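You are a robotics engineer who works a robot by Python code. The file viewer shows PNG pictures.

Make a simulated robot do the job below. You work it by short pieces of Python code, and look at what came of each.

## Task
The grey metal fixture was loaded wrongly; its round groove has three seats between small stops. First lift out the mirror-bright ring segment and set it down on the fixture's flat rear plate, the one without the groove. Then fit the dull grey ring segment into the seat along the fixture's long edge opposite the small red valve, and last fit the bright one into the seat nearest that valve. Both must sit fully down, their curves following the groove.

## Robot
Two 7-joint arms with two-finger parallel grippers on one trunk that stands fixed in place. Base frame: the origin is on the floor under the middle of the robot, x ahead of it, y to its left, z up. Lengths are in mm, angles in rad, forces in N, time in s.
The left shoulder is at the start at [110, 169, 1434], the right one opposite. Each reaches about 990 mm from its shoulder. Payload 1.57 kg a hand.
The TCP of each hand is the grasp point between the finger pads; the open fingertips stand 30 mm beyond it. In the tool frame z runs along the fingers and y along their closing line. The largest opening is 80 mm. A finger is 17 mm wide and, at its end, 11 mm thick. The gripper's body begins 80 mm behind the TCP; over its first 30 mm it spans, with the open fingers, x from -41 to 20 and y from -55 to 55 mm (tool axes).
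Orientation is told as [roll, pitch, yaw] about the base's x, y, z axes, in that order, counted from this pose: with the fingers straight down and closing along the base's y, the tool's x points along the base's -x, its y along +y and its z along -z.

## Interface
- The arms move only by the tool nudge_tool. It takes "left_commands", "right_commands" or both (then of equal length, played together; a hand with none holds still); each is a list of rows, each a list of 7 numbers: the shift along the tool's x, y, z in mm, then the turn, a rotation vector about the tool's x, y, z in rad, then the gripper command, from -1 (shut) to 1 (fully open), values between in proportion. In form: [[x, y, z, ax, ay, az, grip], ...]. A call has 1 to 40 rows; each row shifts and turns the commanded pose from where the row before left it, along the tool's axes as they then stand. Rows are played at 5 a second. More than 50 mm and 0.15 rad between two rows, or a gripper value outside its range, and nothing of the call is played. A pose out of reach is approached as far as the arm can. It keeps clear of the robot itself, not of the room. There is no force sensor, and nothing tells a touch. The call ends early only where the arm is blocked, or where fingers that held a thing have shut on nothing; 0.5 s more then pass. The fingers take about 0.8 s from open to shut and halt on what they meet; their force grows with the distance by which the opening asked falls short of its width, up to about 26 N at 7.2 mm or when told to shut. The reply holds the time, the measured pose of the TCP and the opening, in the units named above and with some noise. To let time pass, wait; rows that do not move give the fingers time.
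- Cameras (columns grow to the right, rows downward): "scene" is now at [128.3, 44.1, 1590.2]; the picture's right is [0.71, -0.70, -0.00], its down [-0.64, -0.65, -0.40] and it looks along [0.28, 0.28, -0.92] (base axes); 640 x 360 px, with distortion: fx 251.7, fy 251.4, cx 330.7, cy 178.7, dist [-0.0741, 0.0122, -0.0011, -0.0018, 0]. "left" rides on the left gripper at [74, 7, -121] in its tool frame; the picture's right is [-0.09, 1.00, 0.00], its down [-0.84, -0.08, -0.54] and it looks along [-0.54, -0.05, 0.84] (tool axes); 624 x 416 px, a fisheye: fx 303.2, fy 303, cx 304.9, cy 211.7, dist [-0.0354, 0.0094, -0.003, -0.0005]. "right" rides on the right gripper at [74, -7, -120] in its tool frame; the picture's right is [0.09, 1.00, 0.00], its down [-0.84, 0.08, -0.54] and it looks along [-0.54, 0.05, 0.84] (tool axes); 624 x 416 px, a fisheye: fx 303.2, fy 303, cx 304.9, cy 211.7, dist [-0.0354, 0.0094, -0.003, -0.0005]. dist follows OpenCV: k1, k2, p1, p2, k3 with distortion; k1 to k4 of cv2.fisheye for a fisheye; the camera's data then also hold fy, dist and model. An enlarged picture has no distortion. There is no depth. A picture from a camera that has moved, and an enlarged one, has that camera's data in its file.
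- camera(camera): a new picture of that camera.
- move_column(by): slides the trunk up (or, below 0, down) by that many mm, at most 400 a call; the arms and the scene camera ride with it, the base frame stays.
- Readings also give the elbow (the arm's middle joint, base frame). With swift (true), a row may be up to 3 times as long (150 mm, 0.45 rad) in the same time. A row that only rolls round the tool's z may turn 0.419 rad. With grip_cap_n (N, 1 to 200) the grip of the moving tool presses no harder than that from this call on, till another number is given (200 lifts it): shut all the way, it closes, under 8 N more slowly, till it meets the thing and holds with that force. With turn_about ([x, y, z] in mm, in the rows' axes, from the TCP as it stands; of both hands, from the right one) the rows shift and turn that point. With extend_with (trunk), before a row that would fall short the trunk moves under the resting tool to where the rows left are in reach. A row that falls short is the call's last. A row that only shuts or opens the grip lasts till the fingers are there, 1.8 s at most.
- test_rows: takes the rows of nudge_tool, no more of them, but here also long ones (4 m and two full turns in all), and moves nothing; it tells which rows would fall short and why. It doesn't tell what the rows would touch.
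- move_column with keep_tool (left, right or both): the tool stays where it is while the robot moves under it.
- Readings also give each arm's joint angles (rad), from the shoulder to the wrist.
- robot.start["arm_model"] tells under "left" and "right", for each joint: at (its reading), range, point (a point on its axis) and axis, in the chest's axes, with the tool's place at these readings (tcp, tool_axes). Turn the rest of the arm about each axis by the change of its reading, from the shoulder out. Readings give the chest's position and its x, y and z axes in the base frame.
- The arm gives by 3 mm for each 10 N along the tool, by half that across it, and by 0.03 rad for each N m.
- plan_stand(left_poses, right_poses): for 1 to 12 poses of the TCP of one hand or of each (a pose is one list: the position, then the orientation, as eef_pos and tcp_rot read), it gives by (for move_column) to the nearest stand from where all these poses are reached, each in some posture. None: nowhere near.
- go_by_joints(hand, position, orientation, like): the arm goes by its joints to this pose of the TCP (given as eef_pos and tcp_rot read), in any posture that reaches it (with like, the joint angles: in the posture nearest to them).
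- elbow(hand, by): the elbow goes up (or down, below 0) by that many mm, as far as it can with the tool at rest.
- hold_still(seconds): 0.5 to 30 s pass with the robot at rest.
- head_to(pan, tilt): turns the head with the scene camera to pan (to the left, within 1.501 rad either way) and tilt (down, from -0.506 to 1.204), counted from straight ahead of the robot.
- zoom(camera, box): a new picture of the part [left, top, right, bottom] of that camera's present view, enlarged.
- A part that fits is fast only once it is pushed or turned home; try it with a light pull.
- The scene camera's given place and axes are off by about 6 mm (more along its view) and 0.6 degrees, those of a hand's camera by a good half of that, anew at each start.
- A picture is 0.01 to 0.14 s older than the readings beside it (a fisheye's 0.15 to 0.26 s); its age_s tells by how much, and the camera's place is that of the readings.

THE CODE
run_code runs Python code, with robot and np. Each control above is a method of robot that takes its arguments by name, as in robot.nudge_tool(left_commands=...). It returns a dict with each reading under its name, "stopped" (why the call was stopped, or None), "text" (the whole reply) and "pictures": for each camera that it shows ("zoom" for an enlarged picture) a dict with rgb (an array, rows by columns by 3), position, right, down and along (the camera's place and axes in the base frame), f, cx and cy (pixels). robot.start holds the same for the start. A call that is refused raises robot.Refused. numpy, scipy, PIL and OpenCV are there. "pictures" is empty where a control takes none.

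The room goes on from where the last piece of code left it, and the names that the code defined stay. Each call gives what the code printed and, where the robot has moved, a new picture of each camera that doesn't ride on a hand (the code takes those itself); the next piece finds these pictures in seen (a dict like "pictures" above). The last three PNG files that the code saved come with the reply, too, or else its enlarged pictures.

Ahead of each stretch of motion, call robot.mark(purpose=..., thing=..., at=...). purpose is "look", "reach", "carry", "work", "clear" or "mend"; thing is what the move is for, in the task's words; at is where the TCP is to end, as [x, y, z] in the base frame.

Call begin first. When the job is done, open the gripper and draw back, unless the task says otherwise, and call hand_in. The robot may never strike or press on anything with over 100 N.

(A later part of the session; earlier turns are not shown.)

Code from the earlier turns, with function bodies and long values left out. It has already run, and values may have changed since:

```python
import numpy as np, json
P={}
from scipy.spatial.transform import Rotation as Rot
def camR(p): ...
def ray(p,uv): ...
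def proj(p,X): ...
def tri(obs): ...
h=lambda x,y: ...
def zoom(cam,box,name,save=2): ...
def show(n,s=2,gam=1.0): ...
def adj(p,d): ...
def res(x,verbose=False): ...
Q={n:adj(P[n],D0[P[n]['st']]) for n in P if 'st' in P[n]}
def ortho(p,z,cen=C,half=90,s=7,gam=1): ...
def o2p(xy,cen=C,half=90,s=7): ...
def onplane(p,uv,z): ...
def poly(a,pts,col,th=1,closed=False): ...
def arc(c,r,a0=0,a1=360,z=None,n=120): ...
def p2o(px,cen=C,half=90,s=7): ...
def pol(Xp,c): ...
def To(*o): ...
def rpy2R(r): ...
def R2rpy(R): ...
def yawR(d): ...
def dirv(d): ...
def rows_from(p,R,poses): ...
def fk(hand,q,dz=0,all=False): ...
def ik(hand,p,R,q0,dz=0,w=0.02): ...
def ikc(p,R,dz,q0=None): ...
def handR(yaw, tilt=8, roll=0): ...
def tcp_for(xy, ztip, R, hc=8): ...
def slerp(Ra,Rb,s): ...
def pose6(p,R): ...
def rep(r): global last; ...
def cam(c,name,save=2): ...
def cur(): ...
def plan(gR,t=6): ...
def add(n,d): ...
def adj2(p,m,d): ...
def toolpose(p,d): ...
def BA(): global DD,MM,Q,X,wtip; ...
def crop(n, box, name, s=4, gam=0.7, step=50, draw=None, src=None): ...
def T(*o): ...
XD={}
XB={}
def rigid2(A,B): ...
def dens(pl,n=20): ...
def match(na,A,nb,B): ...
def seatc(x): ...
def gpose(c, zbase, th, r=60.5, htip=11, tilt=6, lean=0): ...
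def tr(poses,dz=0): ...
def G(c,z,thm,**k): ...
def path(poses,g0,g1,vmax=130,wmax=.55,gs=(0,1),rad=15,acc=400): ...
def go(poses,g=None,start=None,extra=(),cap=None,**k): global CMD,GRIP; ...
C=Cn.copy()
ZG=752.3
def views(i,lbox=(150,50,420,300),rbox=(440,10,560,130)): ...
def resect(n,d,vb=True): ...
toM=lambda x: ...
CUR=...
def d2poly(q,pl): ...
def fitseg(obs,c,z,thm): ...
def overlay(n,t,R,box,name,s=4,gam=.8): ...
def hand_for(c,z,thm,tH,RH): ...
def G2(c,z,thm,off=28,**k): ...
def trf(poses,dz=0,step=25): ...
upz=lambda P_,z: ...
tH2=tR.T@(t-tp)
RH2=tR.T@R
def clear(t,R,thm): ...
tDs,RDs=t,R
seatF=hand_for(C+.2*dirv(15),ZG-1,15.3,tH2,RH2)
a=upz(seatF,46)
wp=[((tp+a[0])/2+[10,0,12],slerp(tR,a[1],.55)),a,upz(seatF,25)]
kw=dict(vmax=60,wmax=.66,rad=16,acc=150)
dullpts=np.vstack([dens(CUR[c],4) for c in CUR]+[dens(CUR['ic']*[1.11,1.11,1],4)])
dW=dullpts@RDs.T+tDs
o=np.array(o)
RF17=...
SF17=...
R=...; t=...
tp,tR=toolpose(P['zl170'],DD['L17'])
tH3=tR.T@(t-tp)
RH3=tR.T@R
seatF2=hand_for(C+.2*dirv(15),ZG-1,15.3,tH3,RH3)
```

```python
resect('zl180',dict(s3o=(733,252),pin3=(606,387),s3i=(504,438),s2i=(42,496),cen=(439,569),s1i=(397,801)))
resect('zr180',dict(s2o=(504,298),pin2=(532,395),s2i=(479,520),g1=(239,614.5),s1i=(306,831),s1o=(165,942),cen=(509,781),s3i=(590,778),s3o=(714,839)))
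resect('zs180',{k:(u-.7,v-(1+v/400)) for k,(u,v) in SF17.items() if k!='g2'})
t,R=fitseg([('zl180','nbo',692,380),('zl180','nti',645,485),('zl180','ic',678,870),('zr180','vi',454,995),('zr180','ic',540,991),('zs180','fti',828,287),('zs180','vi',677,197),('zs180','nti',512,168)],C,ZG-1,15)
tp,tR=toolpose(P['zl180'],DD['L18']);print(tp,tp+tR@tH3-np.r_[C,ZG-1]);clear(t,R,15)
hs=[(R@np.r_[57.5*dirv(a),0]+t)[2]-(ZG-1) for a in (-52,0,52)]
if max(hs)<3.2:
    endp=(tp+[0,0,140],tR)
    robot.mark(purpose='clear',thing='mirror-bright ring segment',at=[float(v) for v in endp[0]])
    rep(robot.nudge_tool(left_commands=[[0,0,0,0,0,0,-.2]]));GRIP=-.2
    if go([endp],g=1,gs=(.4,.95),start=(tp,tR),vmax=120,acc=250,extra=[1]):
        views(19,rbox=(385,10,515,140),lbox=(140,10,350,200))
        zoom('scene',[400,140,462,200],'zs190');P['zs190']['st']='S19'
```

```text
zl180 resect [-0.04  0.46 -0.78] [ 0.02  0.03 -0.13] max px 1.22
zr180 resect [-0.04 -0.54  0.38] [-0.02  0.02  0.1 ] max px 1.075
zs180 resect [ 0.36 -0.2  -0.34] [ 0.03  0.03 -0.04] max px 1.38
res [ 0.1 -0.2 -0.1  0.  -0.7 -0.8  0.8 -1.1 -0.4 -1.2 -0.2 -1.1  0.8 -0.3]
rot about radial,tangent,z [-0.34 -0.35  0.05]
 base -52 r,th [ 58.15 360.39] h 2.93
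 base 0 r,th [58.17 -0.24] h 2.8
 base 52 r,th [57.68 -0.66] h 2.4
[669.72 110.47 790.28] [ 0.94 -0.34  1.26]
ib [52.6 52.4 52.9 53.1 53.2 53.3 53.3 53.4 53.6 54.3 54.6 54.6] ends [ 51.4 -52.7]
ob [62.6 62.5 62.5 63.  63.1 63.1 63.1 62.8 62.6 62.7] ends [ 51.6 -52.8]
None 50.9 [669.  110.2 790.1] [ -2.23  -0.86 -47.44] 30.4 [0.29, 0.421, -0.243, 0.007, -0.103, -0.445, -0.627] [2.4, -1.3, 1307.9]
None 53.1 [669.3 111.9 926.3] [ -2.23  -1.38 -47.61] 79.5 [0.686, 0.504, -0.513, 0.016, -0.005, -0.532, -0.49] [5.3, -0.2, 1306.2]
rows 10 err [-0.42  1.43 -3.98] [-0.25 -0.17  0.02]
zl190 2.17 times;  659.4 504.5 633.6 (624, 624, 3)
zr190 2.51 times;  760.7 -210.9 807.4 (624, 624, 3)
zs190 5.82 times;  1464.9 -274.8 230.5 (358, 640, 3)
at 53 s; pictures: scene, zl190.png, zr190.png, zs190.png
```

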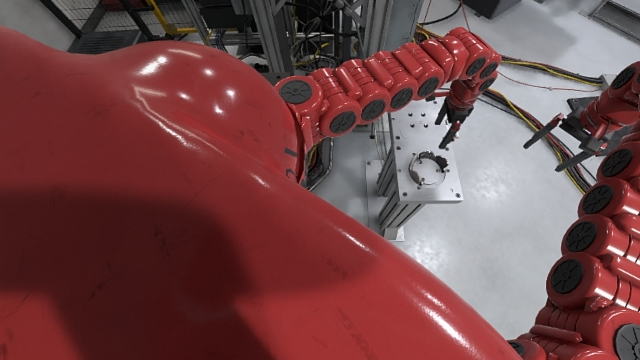

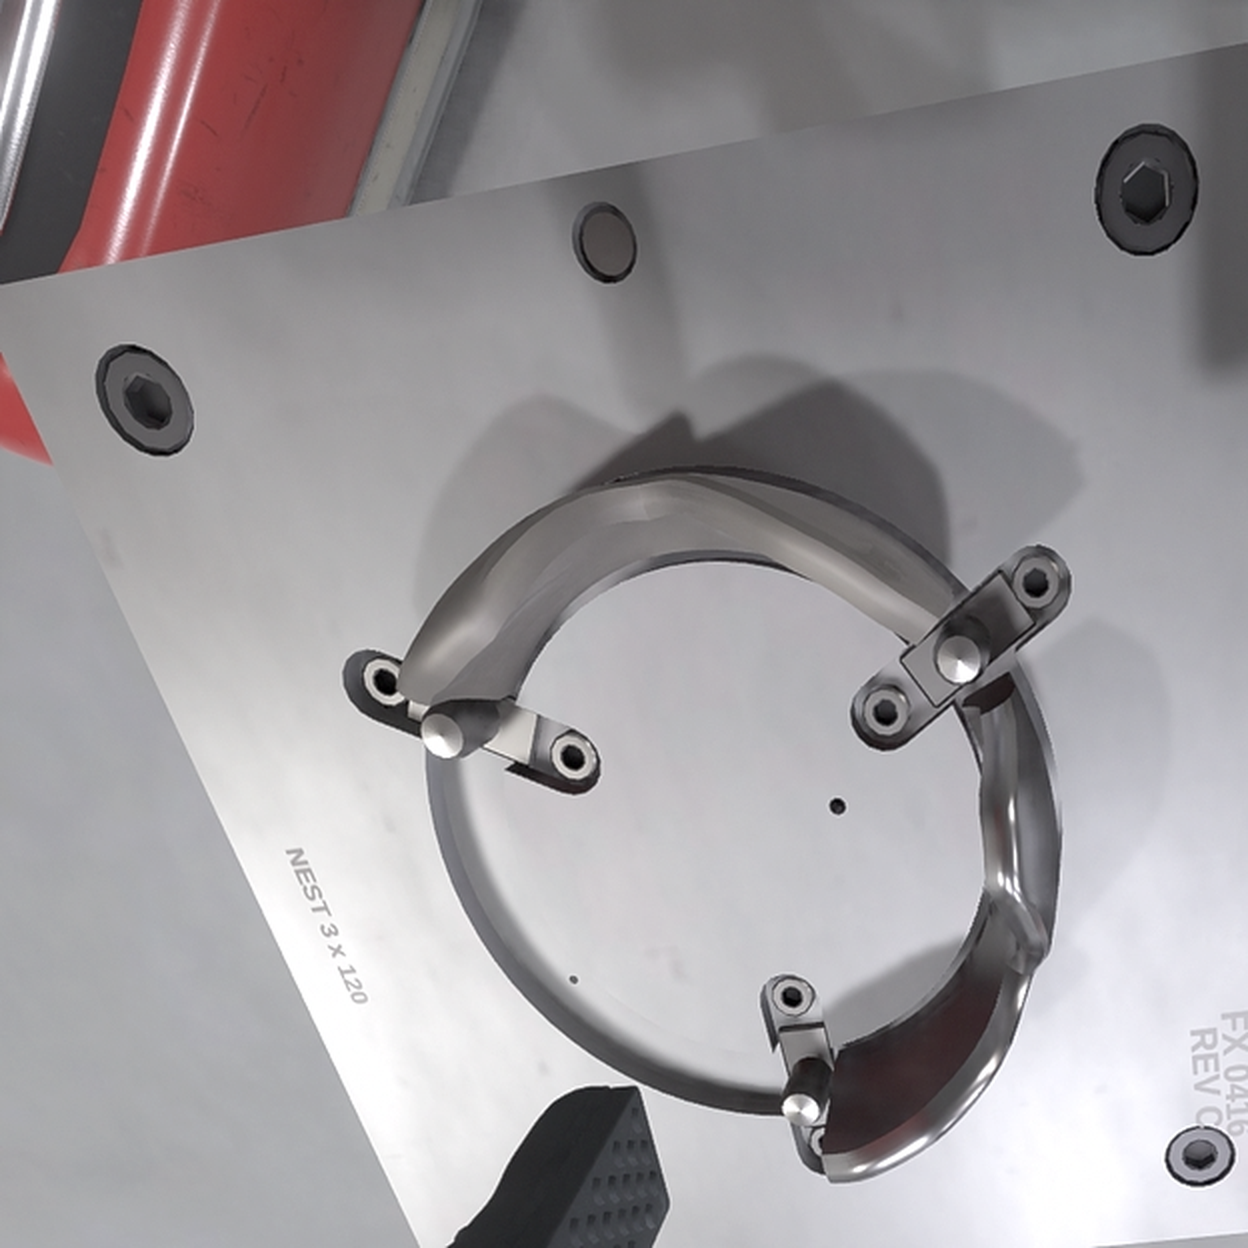

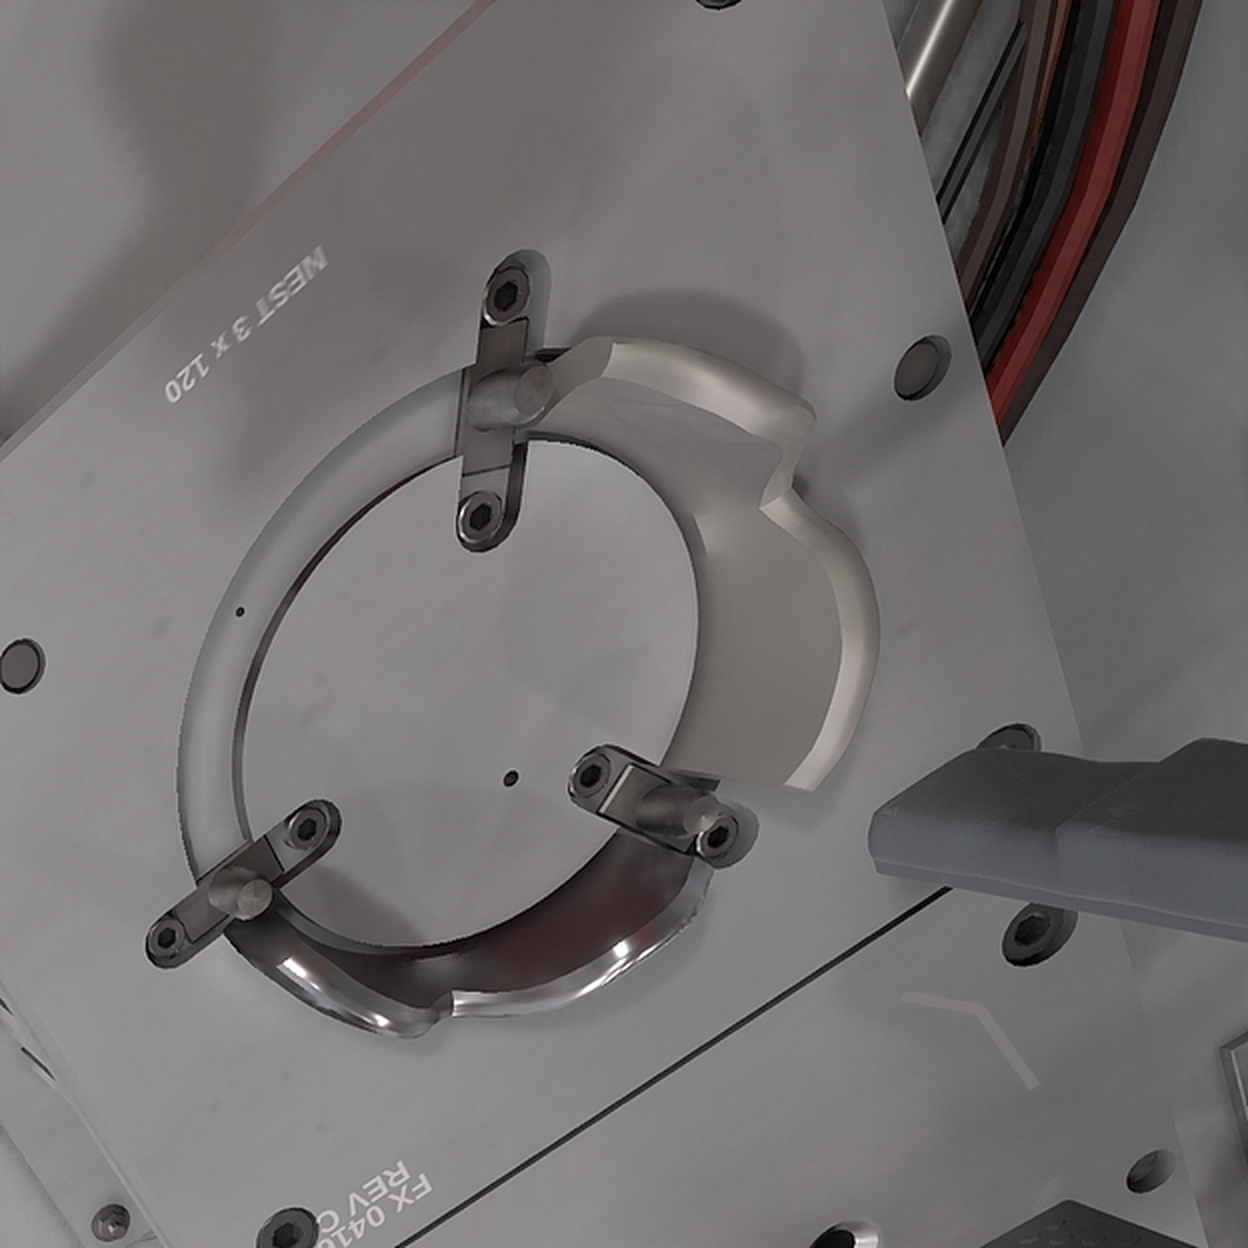

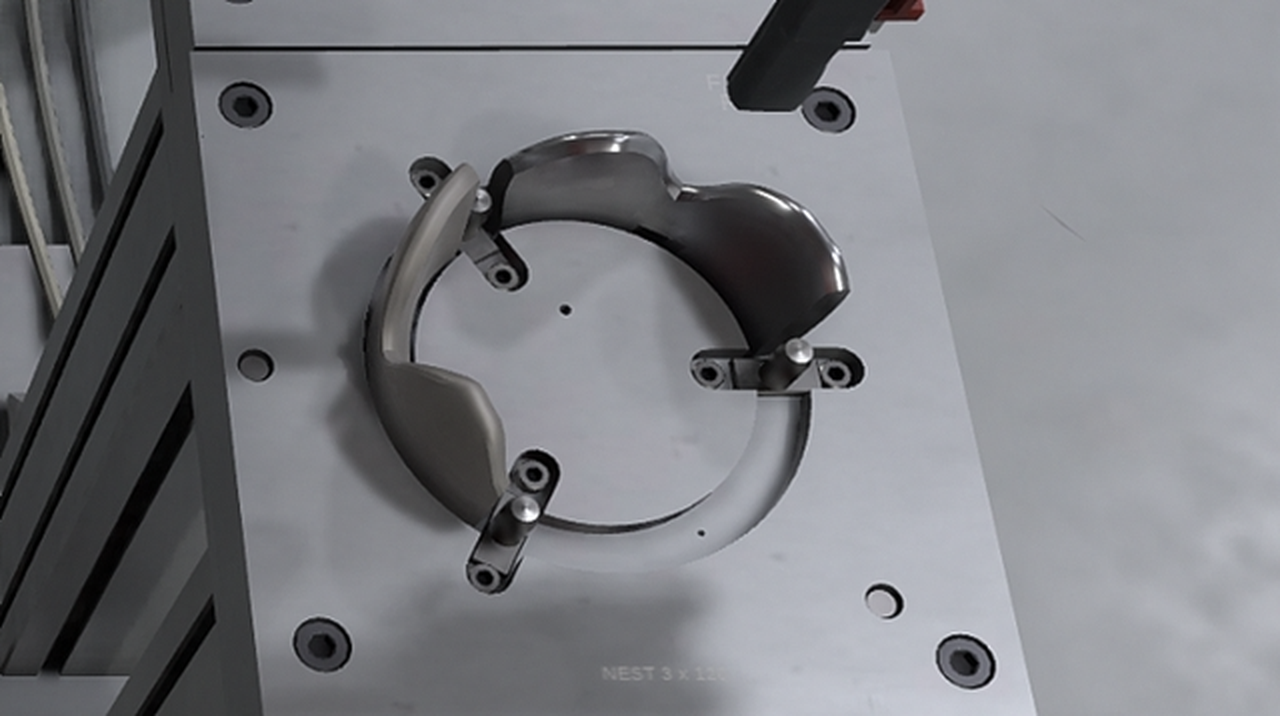

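```python
resect('zl190',dict(A=(145,400),C=(1146,190),s3o=(1037,582),pin3=(960,662),s3i=(885,712),s2i=(573,757),s2o=(385,680),pin2=(442,735),cen=(838,806),s1i=(793,996),g1=(574,979.5),pin1=(799,1107),D=(1201,1155)))
resect('zr190',dict(s2o=(506,295),pin2=(534,392),s2i=(480,517),g1=(240,611.5),s1i=(307,829),s1o=(166,940),cen=(510.5,778.5),s3i=(591,776),s3o=(716,837),E=(1036,932)))
resect('zs190',{**{k:v for k,v in SF17.items() if k!='g2'},'pin3':(481,201)})
for c,b,n,s_ in [('left',[270,110,335,195],'zl191','L19'),('right',[420,75,490,125],'zr191','R19'),('scene',[415,146,452,174],'zs191','S19')]:
    zoom(c,b,n,0);P[n]['st']=s_;Q[n]=adj2(P[n],MM[s_[0]],DD[s_])
    H_,W_=P[n]['rgb'].shape[:2]
    R120=Rot.from_euler('z',np.radians(-120)).as_matrix();C3=np.r_[C,0]
    ex={k:R120@(v-C3)+C3 for k,v in XB.items()}
    print({k:(proj(Q[n],v)*2+.5).round() for k,v in ex.items()})
    crop(n,(0,0,2*W_,2*H_),'c_'+n,2,.7,100,[(proj(Q[n],v),(255,0,0)) for v in ex.values()])
```

```text
zl190 resect [-0.62 -0.37 -3.93] [-0.03 -0.08 -0.05] max px 1.4
zr190 resect [-0.14 -0.75  0.18] [-0.02  0.04  0.15] max px 0.665
zs190 resect [ 0.16 -0.09 -0.1 ] [ 0.03  0.02 -0.04] max px 1.345
zl191 6.93 times;  2100.3 329.2 739.3 (624, 624, 3)
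{'fti': array([  59., 1106.]), 'vi': array([654., 501.]), 'nti': array([ 572., -293.])}
zr191 5.56 times;  1684.8 -698.7 1064.1 (624, 624, 3)
{'fti': array([205., 634.]), 'vi': array([540., 746.]), 'nti': array([1083.,  453.])}
zs191 12.55 times; 3158.9 -992.3 417.8 (358, 640, 3)
{'fti': array([976., 477.]), 'vi': array([651., 271.]), 'nti': array([305., 213.])}
at 53 s; pictures: c_zl191.png, c_zr191.png, c_zs191.png
```

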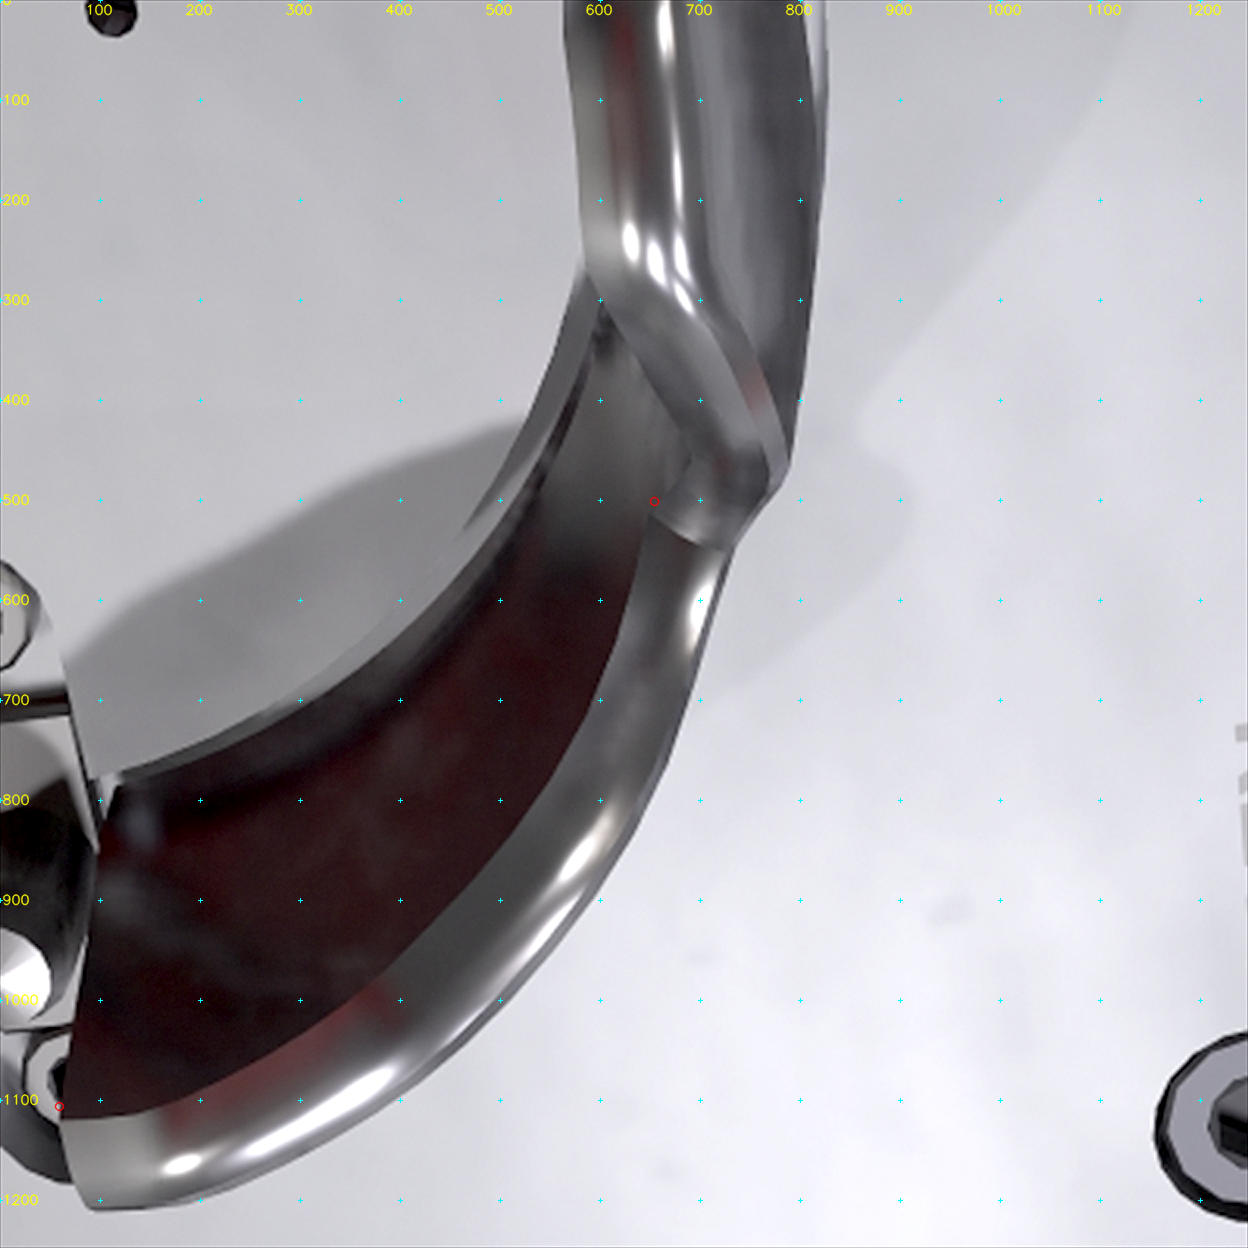

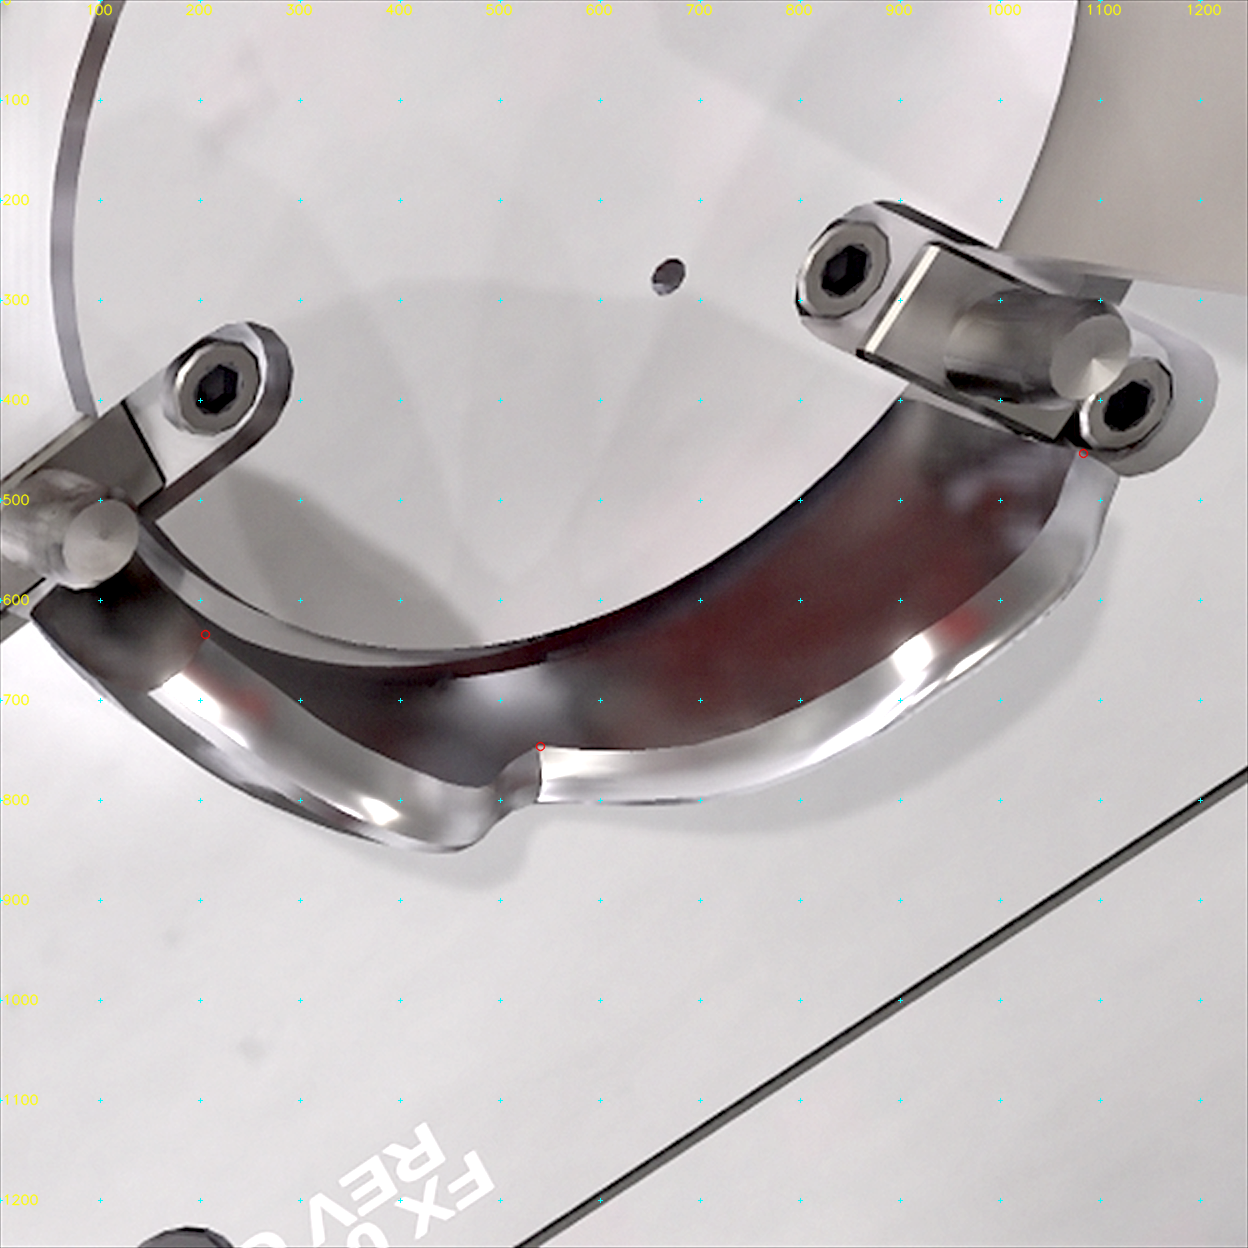

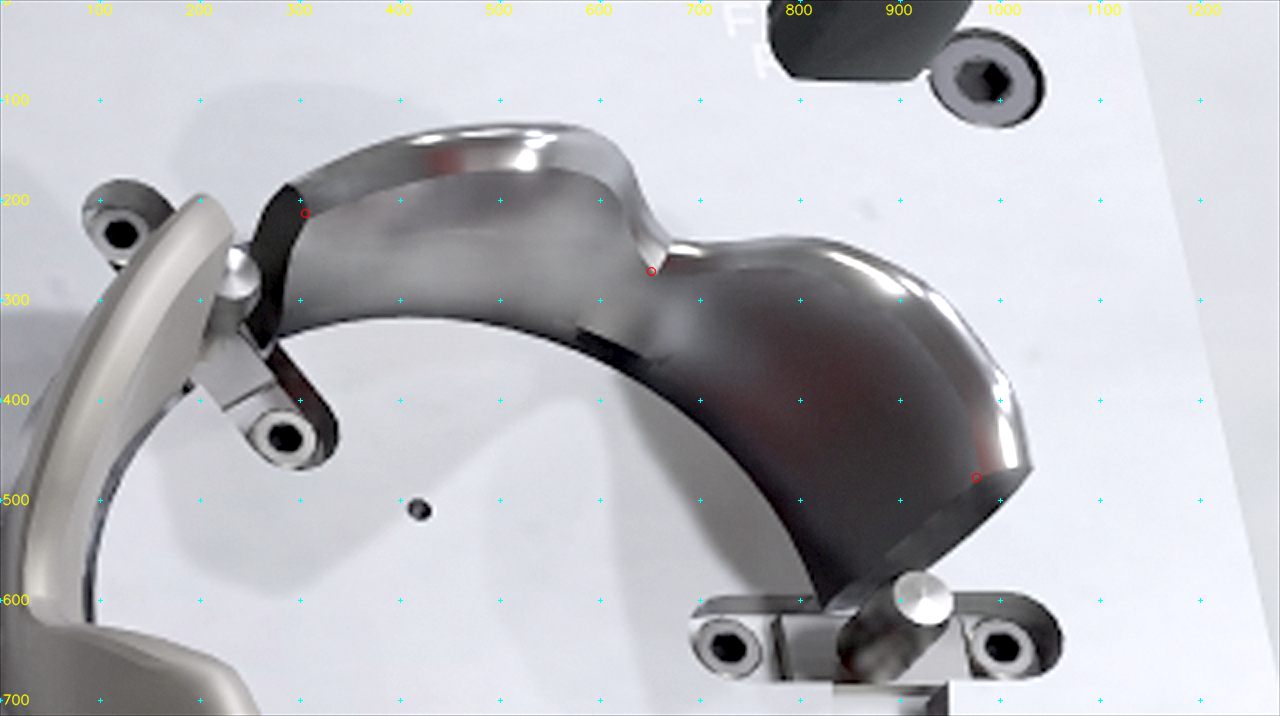

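```python
for k,o in {'fti':[('zl191',60,1118),('zr191',208,636),('zs191',980,478)],'vi':[('zl191',648,512),('zr191',539,745),('zs191',652,275)],'nti':[('zl190',979,709),('zr191',1075,449),('zs191',307,216)]}.items():
    x,e=T(*o);print('bright',k,pol(x,C),'z',x[2].round(2),'start',XB[k][2].round(2),e)
for k,o in {'fti':[('zr190',784,785),('zs190',479,178),('zl190',911,642)],'vi':[('zr190',760,508),('zl190',649,521)],'nti':[('zr190',602,377),('zl190',432,701)]}.items():
    x,e=T(*o);print('dull',k,pol(x,C),'z',x[2].round(2),'on plate minus 7',(XD[k][2]-7).round(2),e)
zoom('scene',[380,100,470,212],'zs199')
```

```text
bright fti [ 59.27 322.71] z 793.36 start 792.71 [0.31 0.29 0.4 ]
bright vi [59.09 14.31] z 771.35 start 771.03 [0.35 0.24 0.41]
bright nti [58.08 66.79] z 781.74 start 782.2 [0.46 0.24 0.37]
dull fti [58.26 83.4 ] z 793.96 on plate minus 7 794.45 [0.45 0.46 0.51]
dull vi [ 58.79 135.3 ] z 771.65 on plate minus 7 770.9 [0.17 0.17]
dull nti [ 58.8  186.45] z 781.09 on plate minus 7 782.24 [0.07 0.07]
zs199 3.10 times;  780.8 19.8 251.8 (358, 640, 3)
at 53 s; pictures: zs199.png
```

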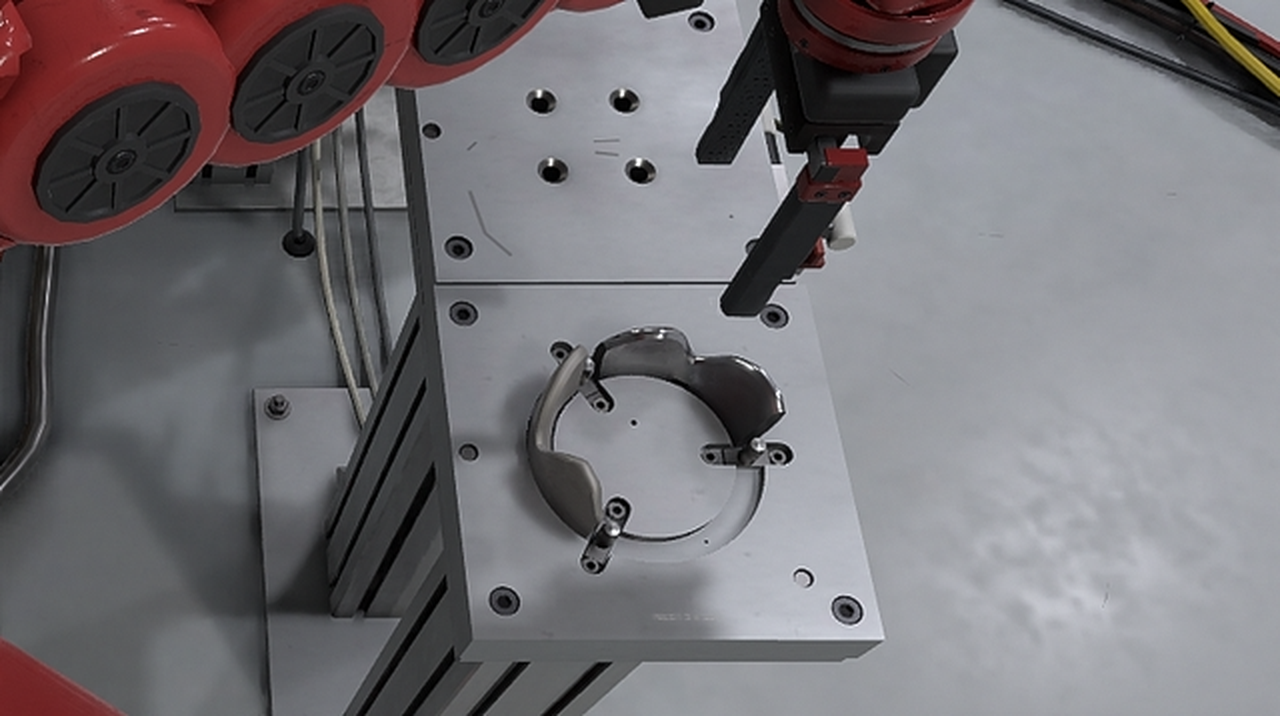

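Request:
hand_in()

```text
Handed in.
```

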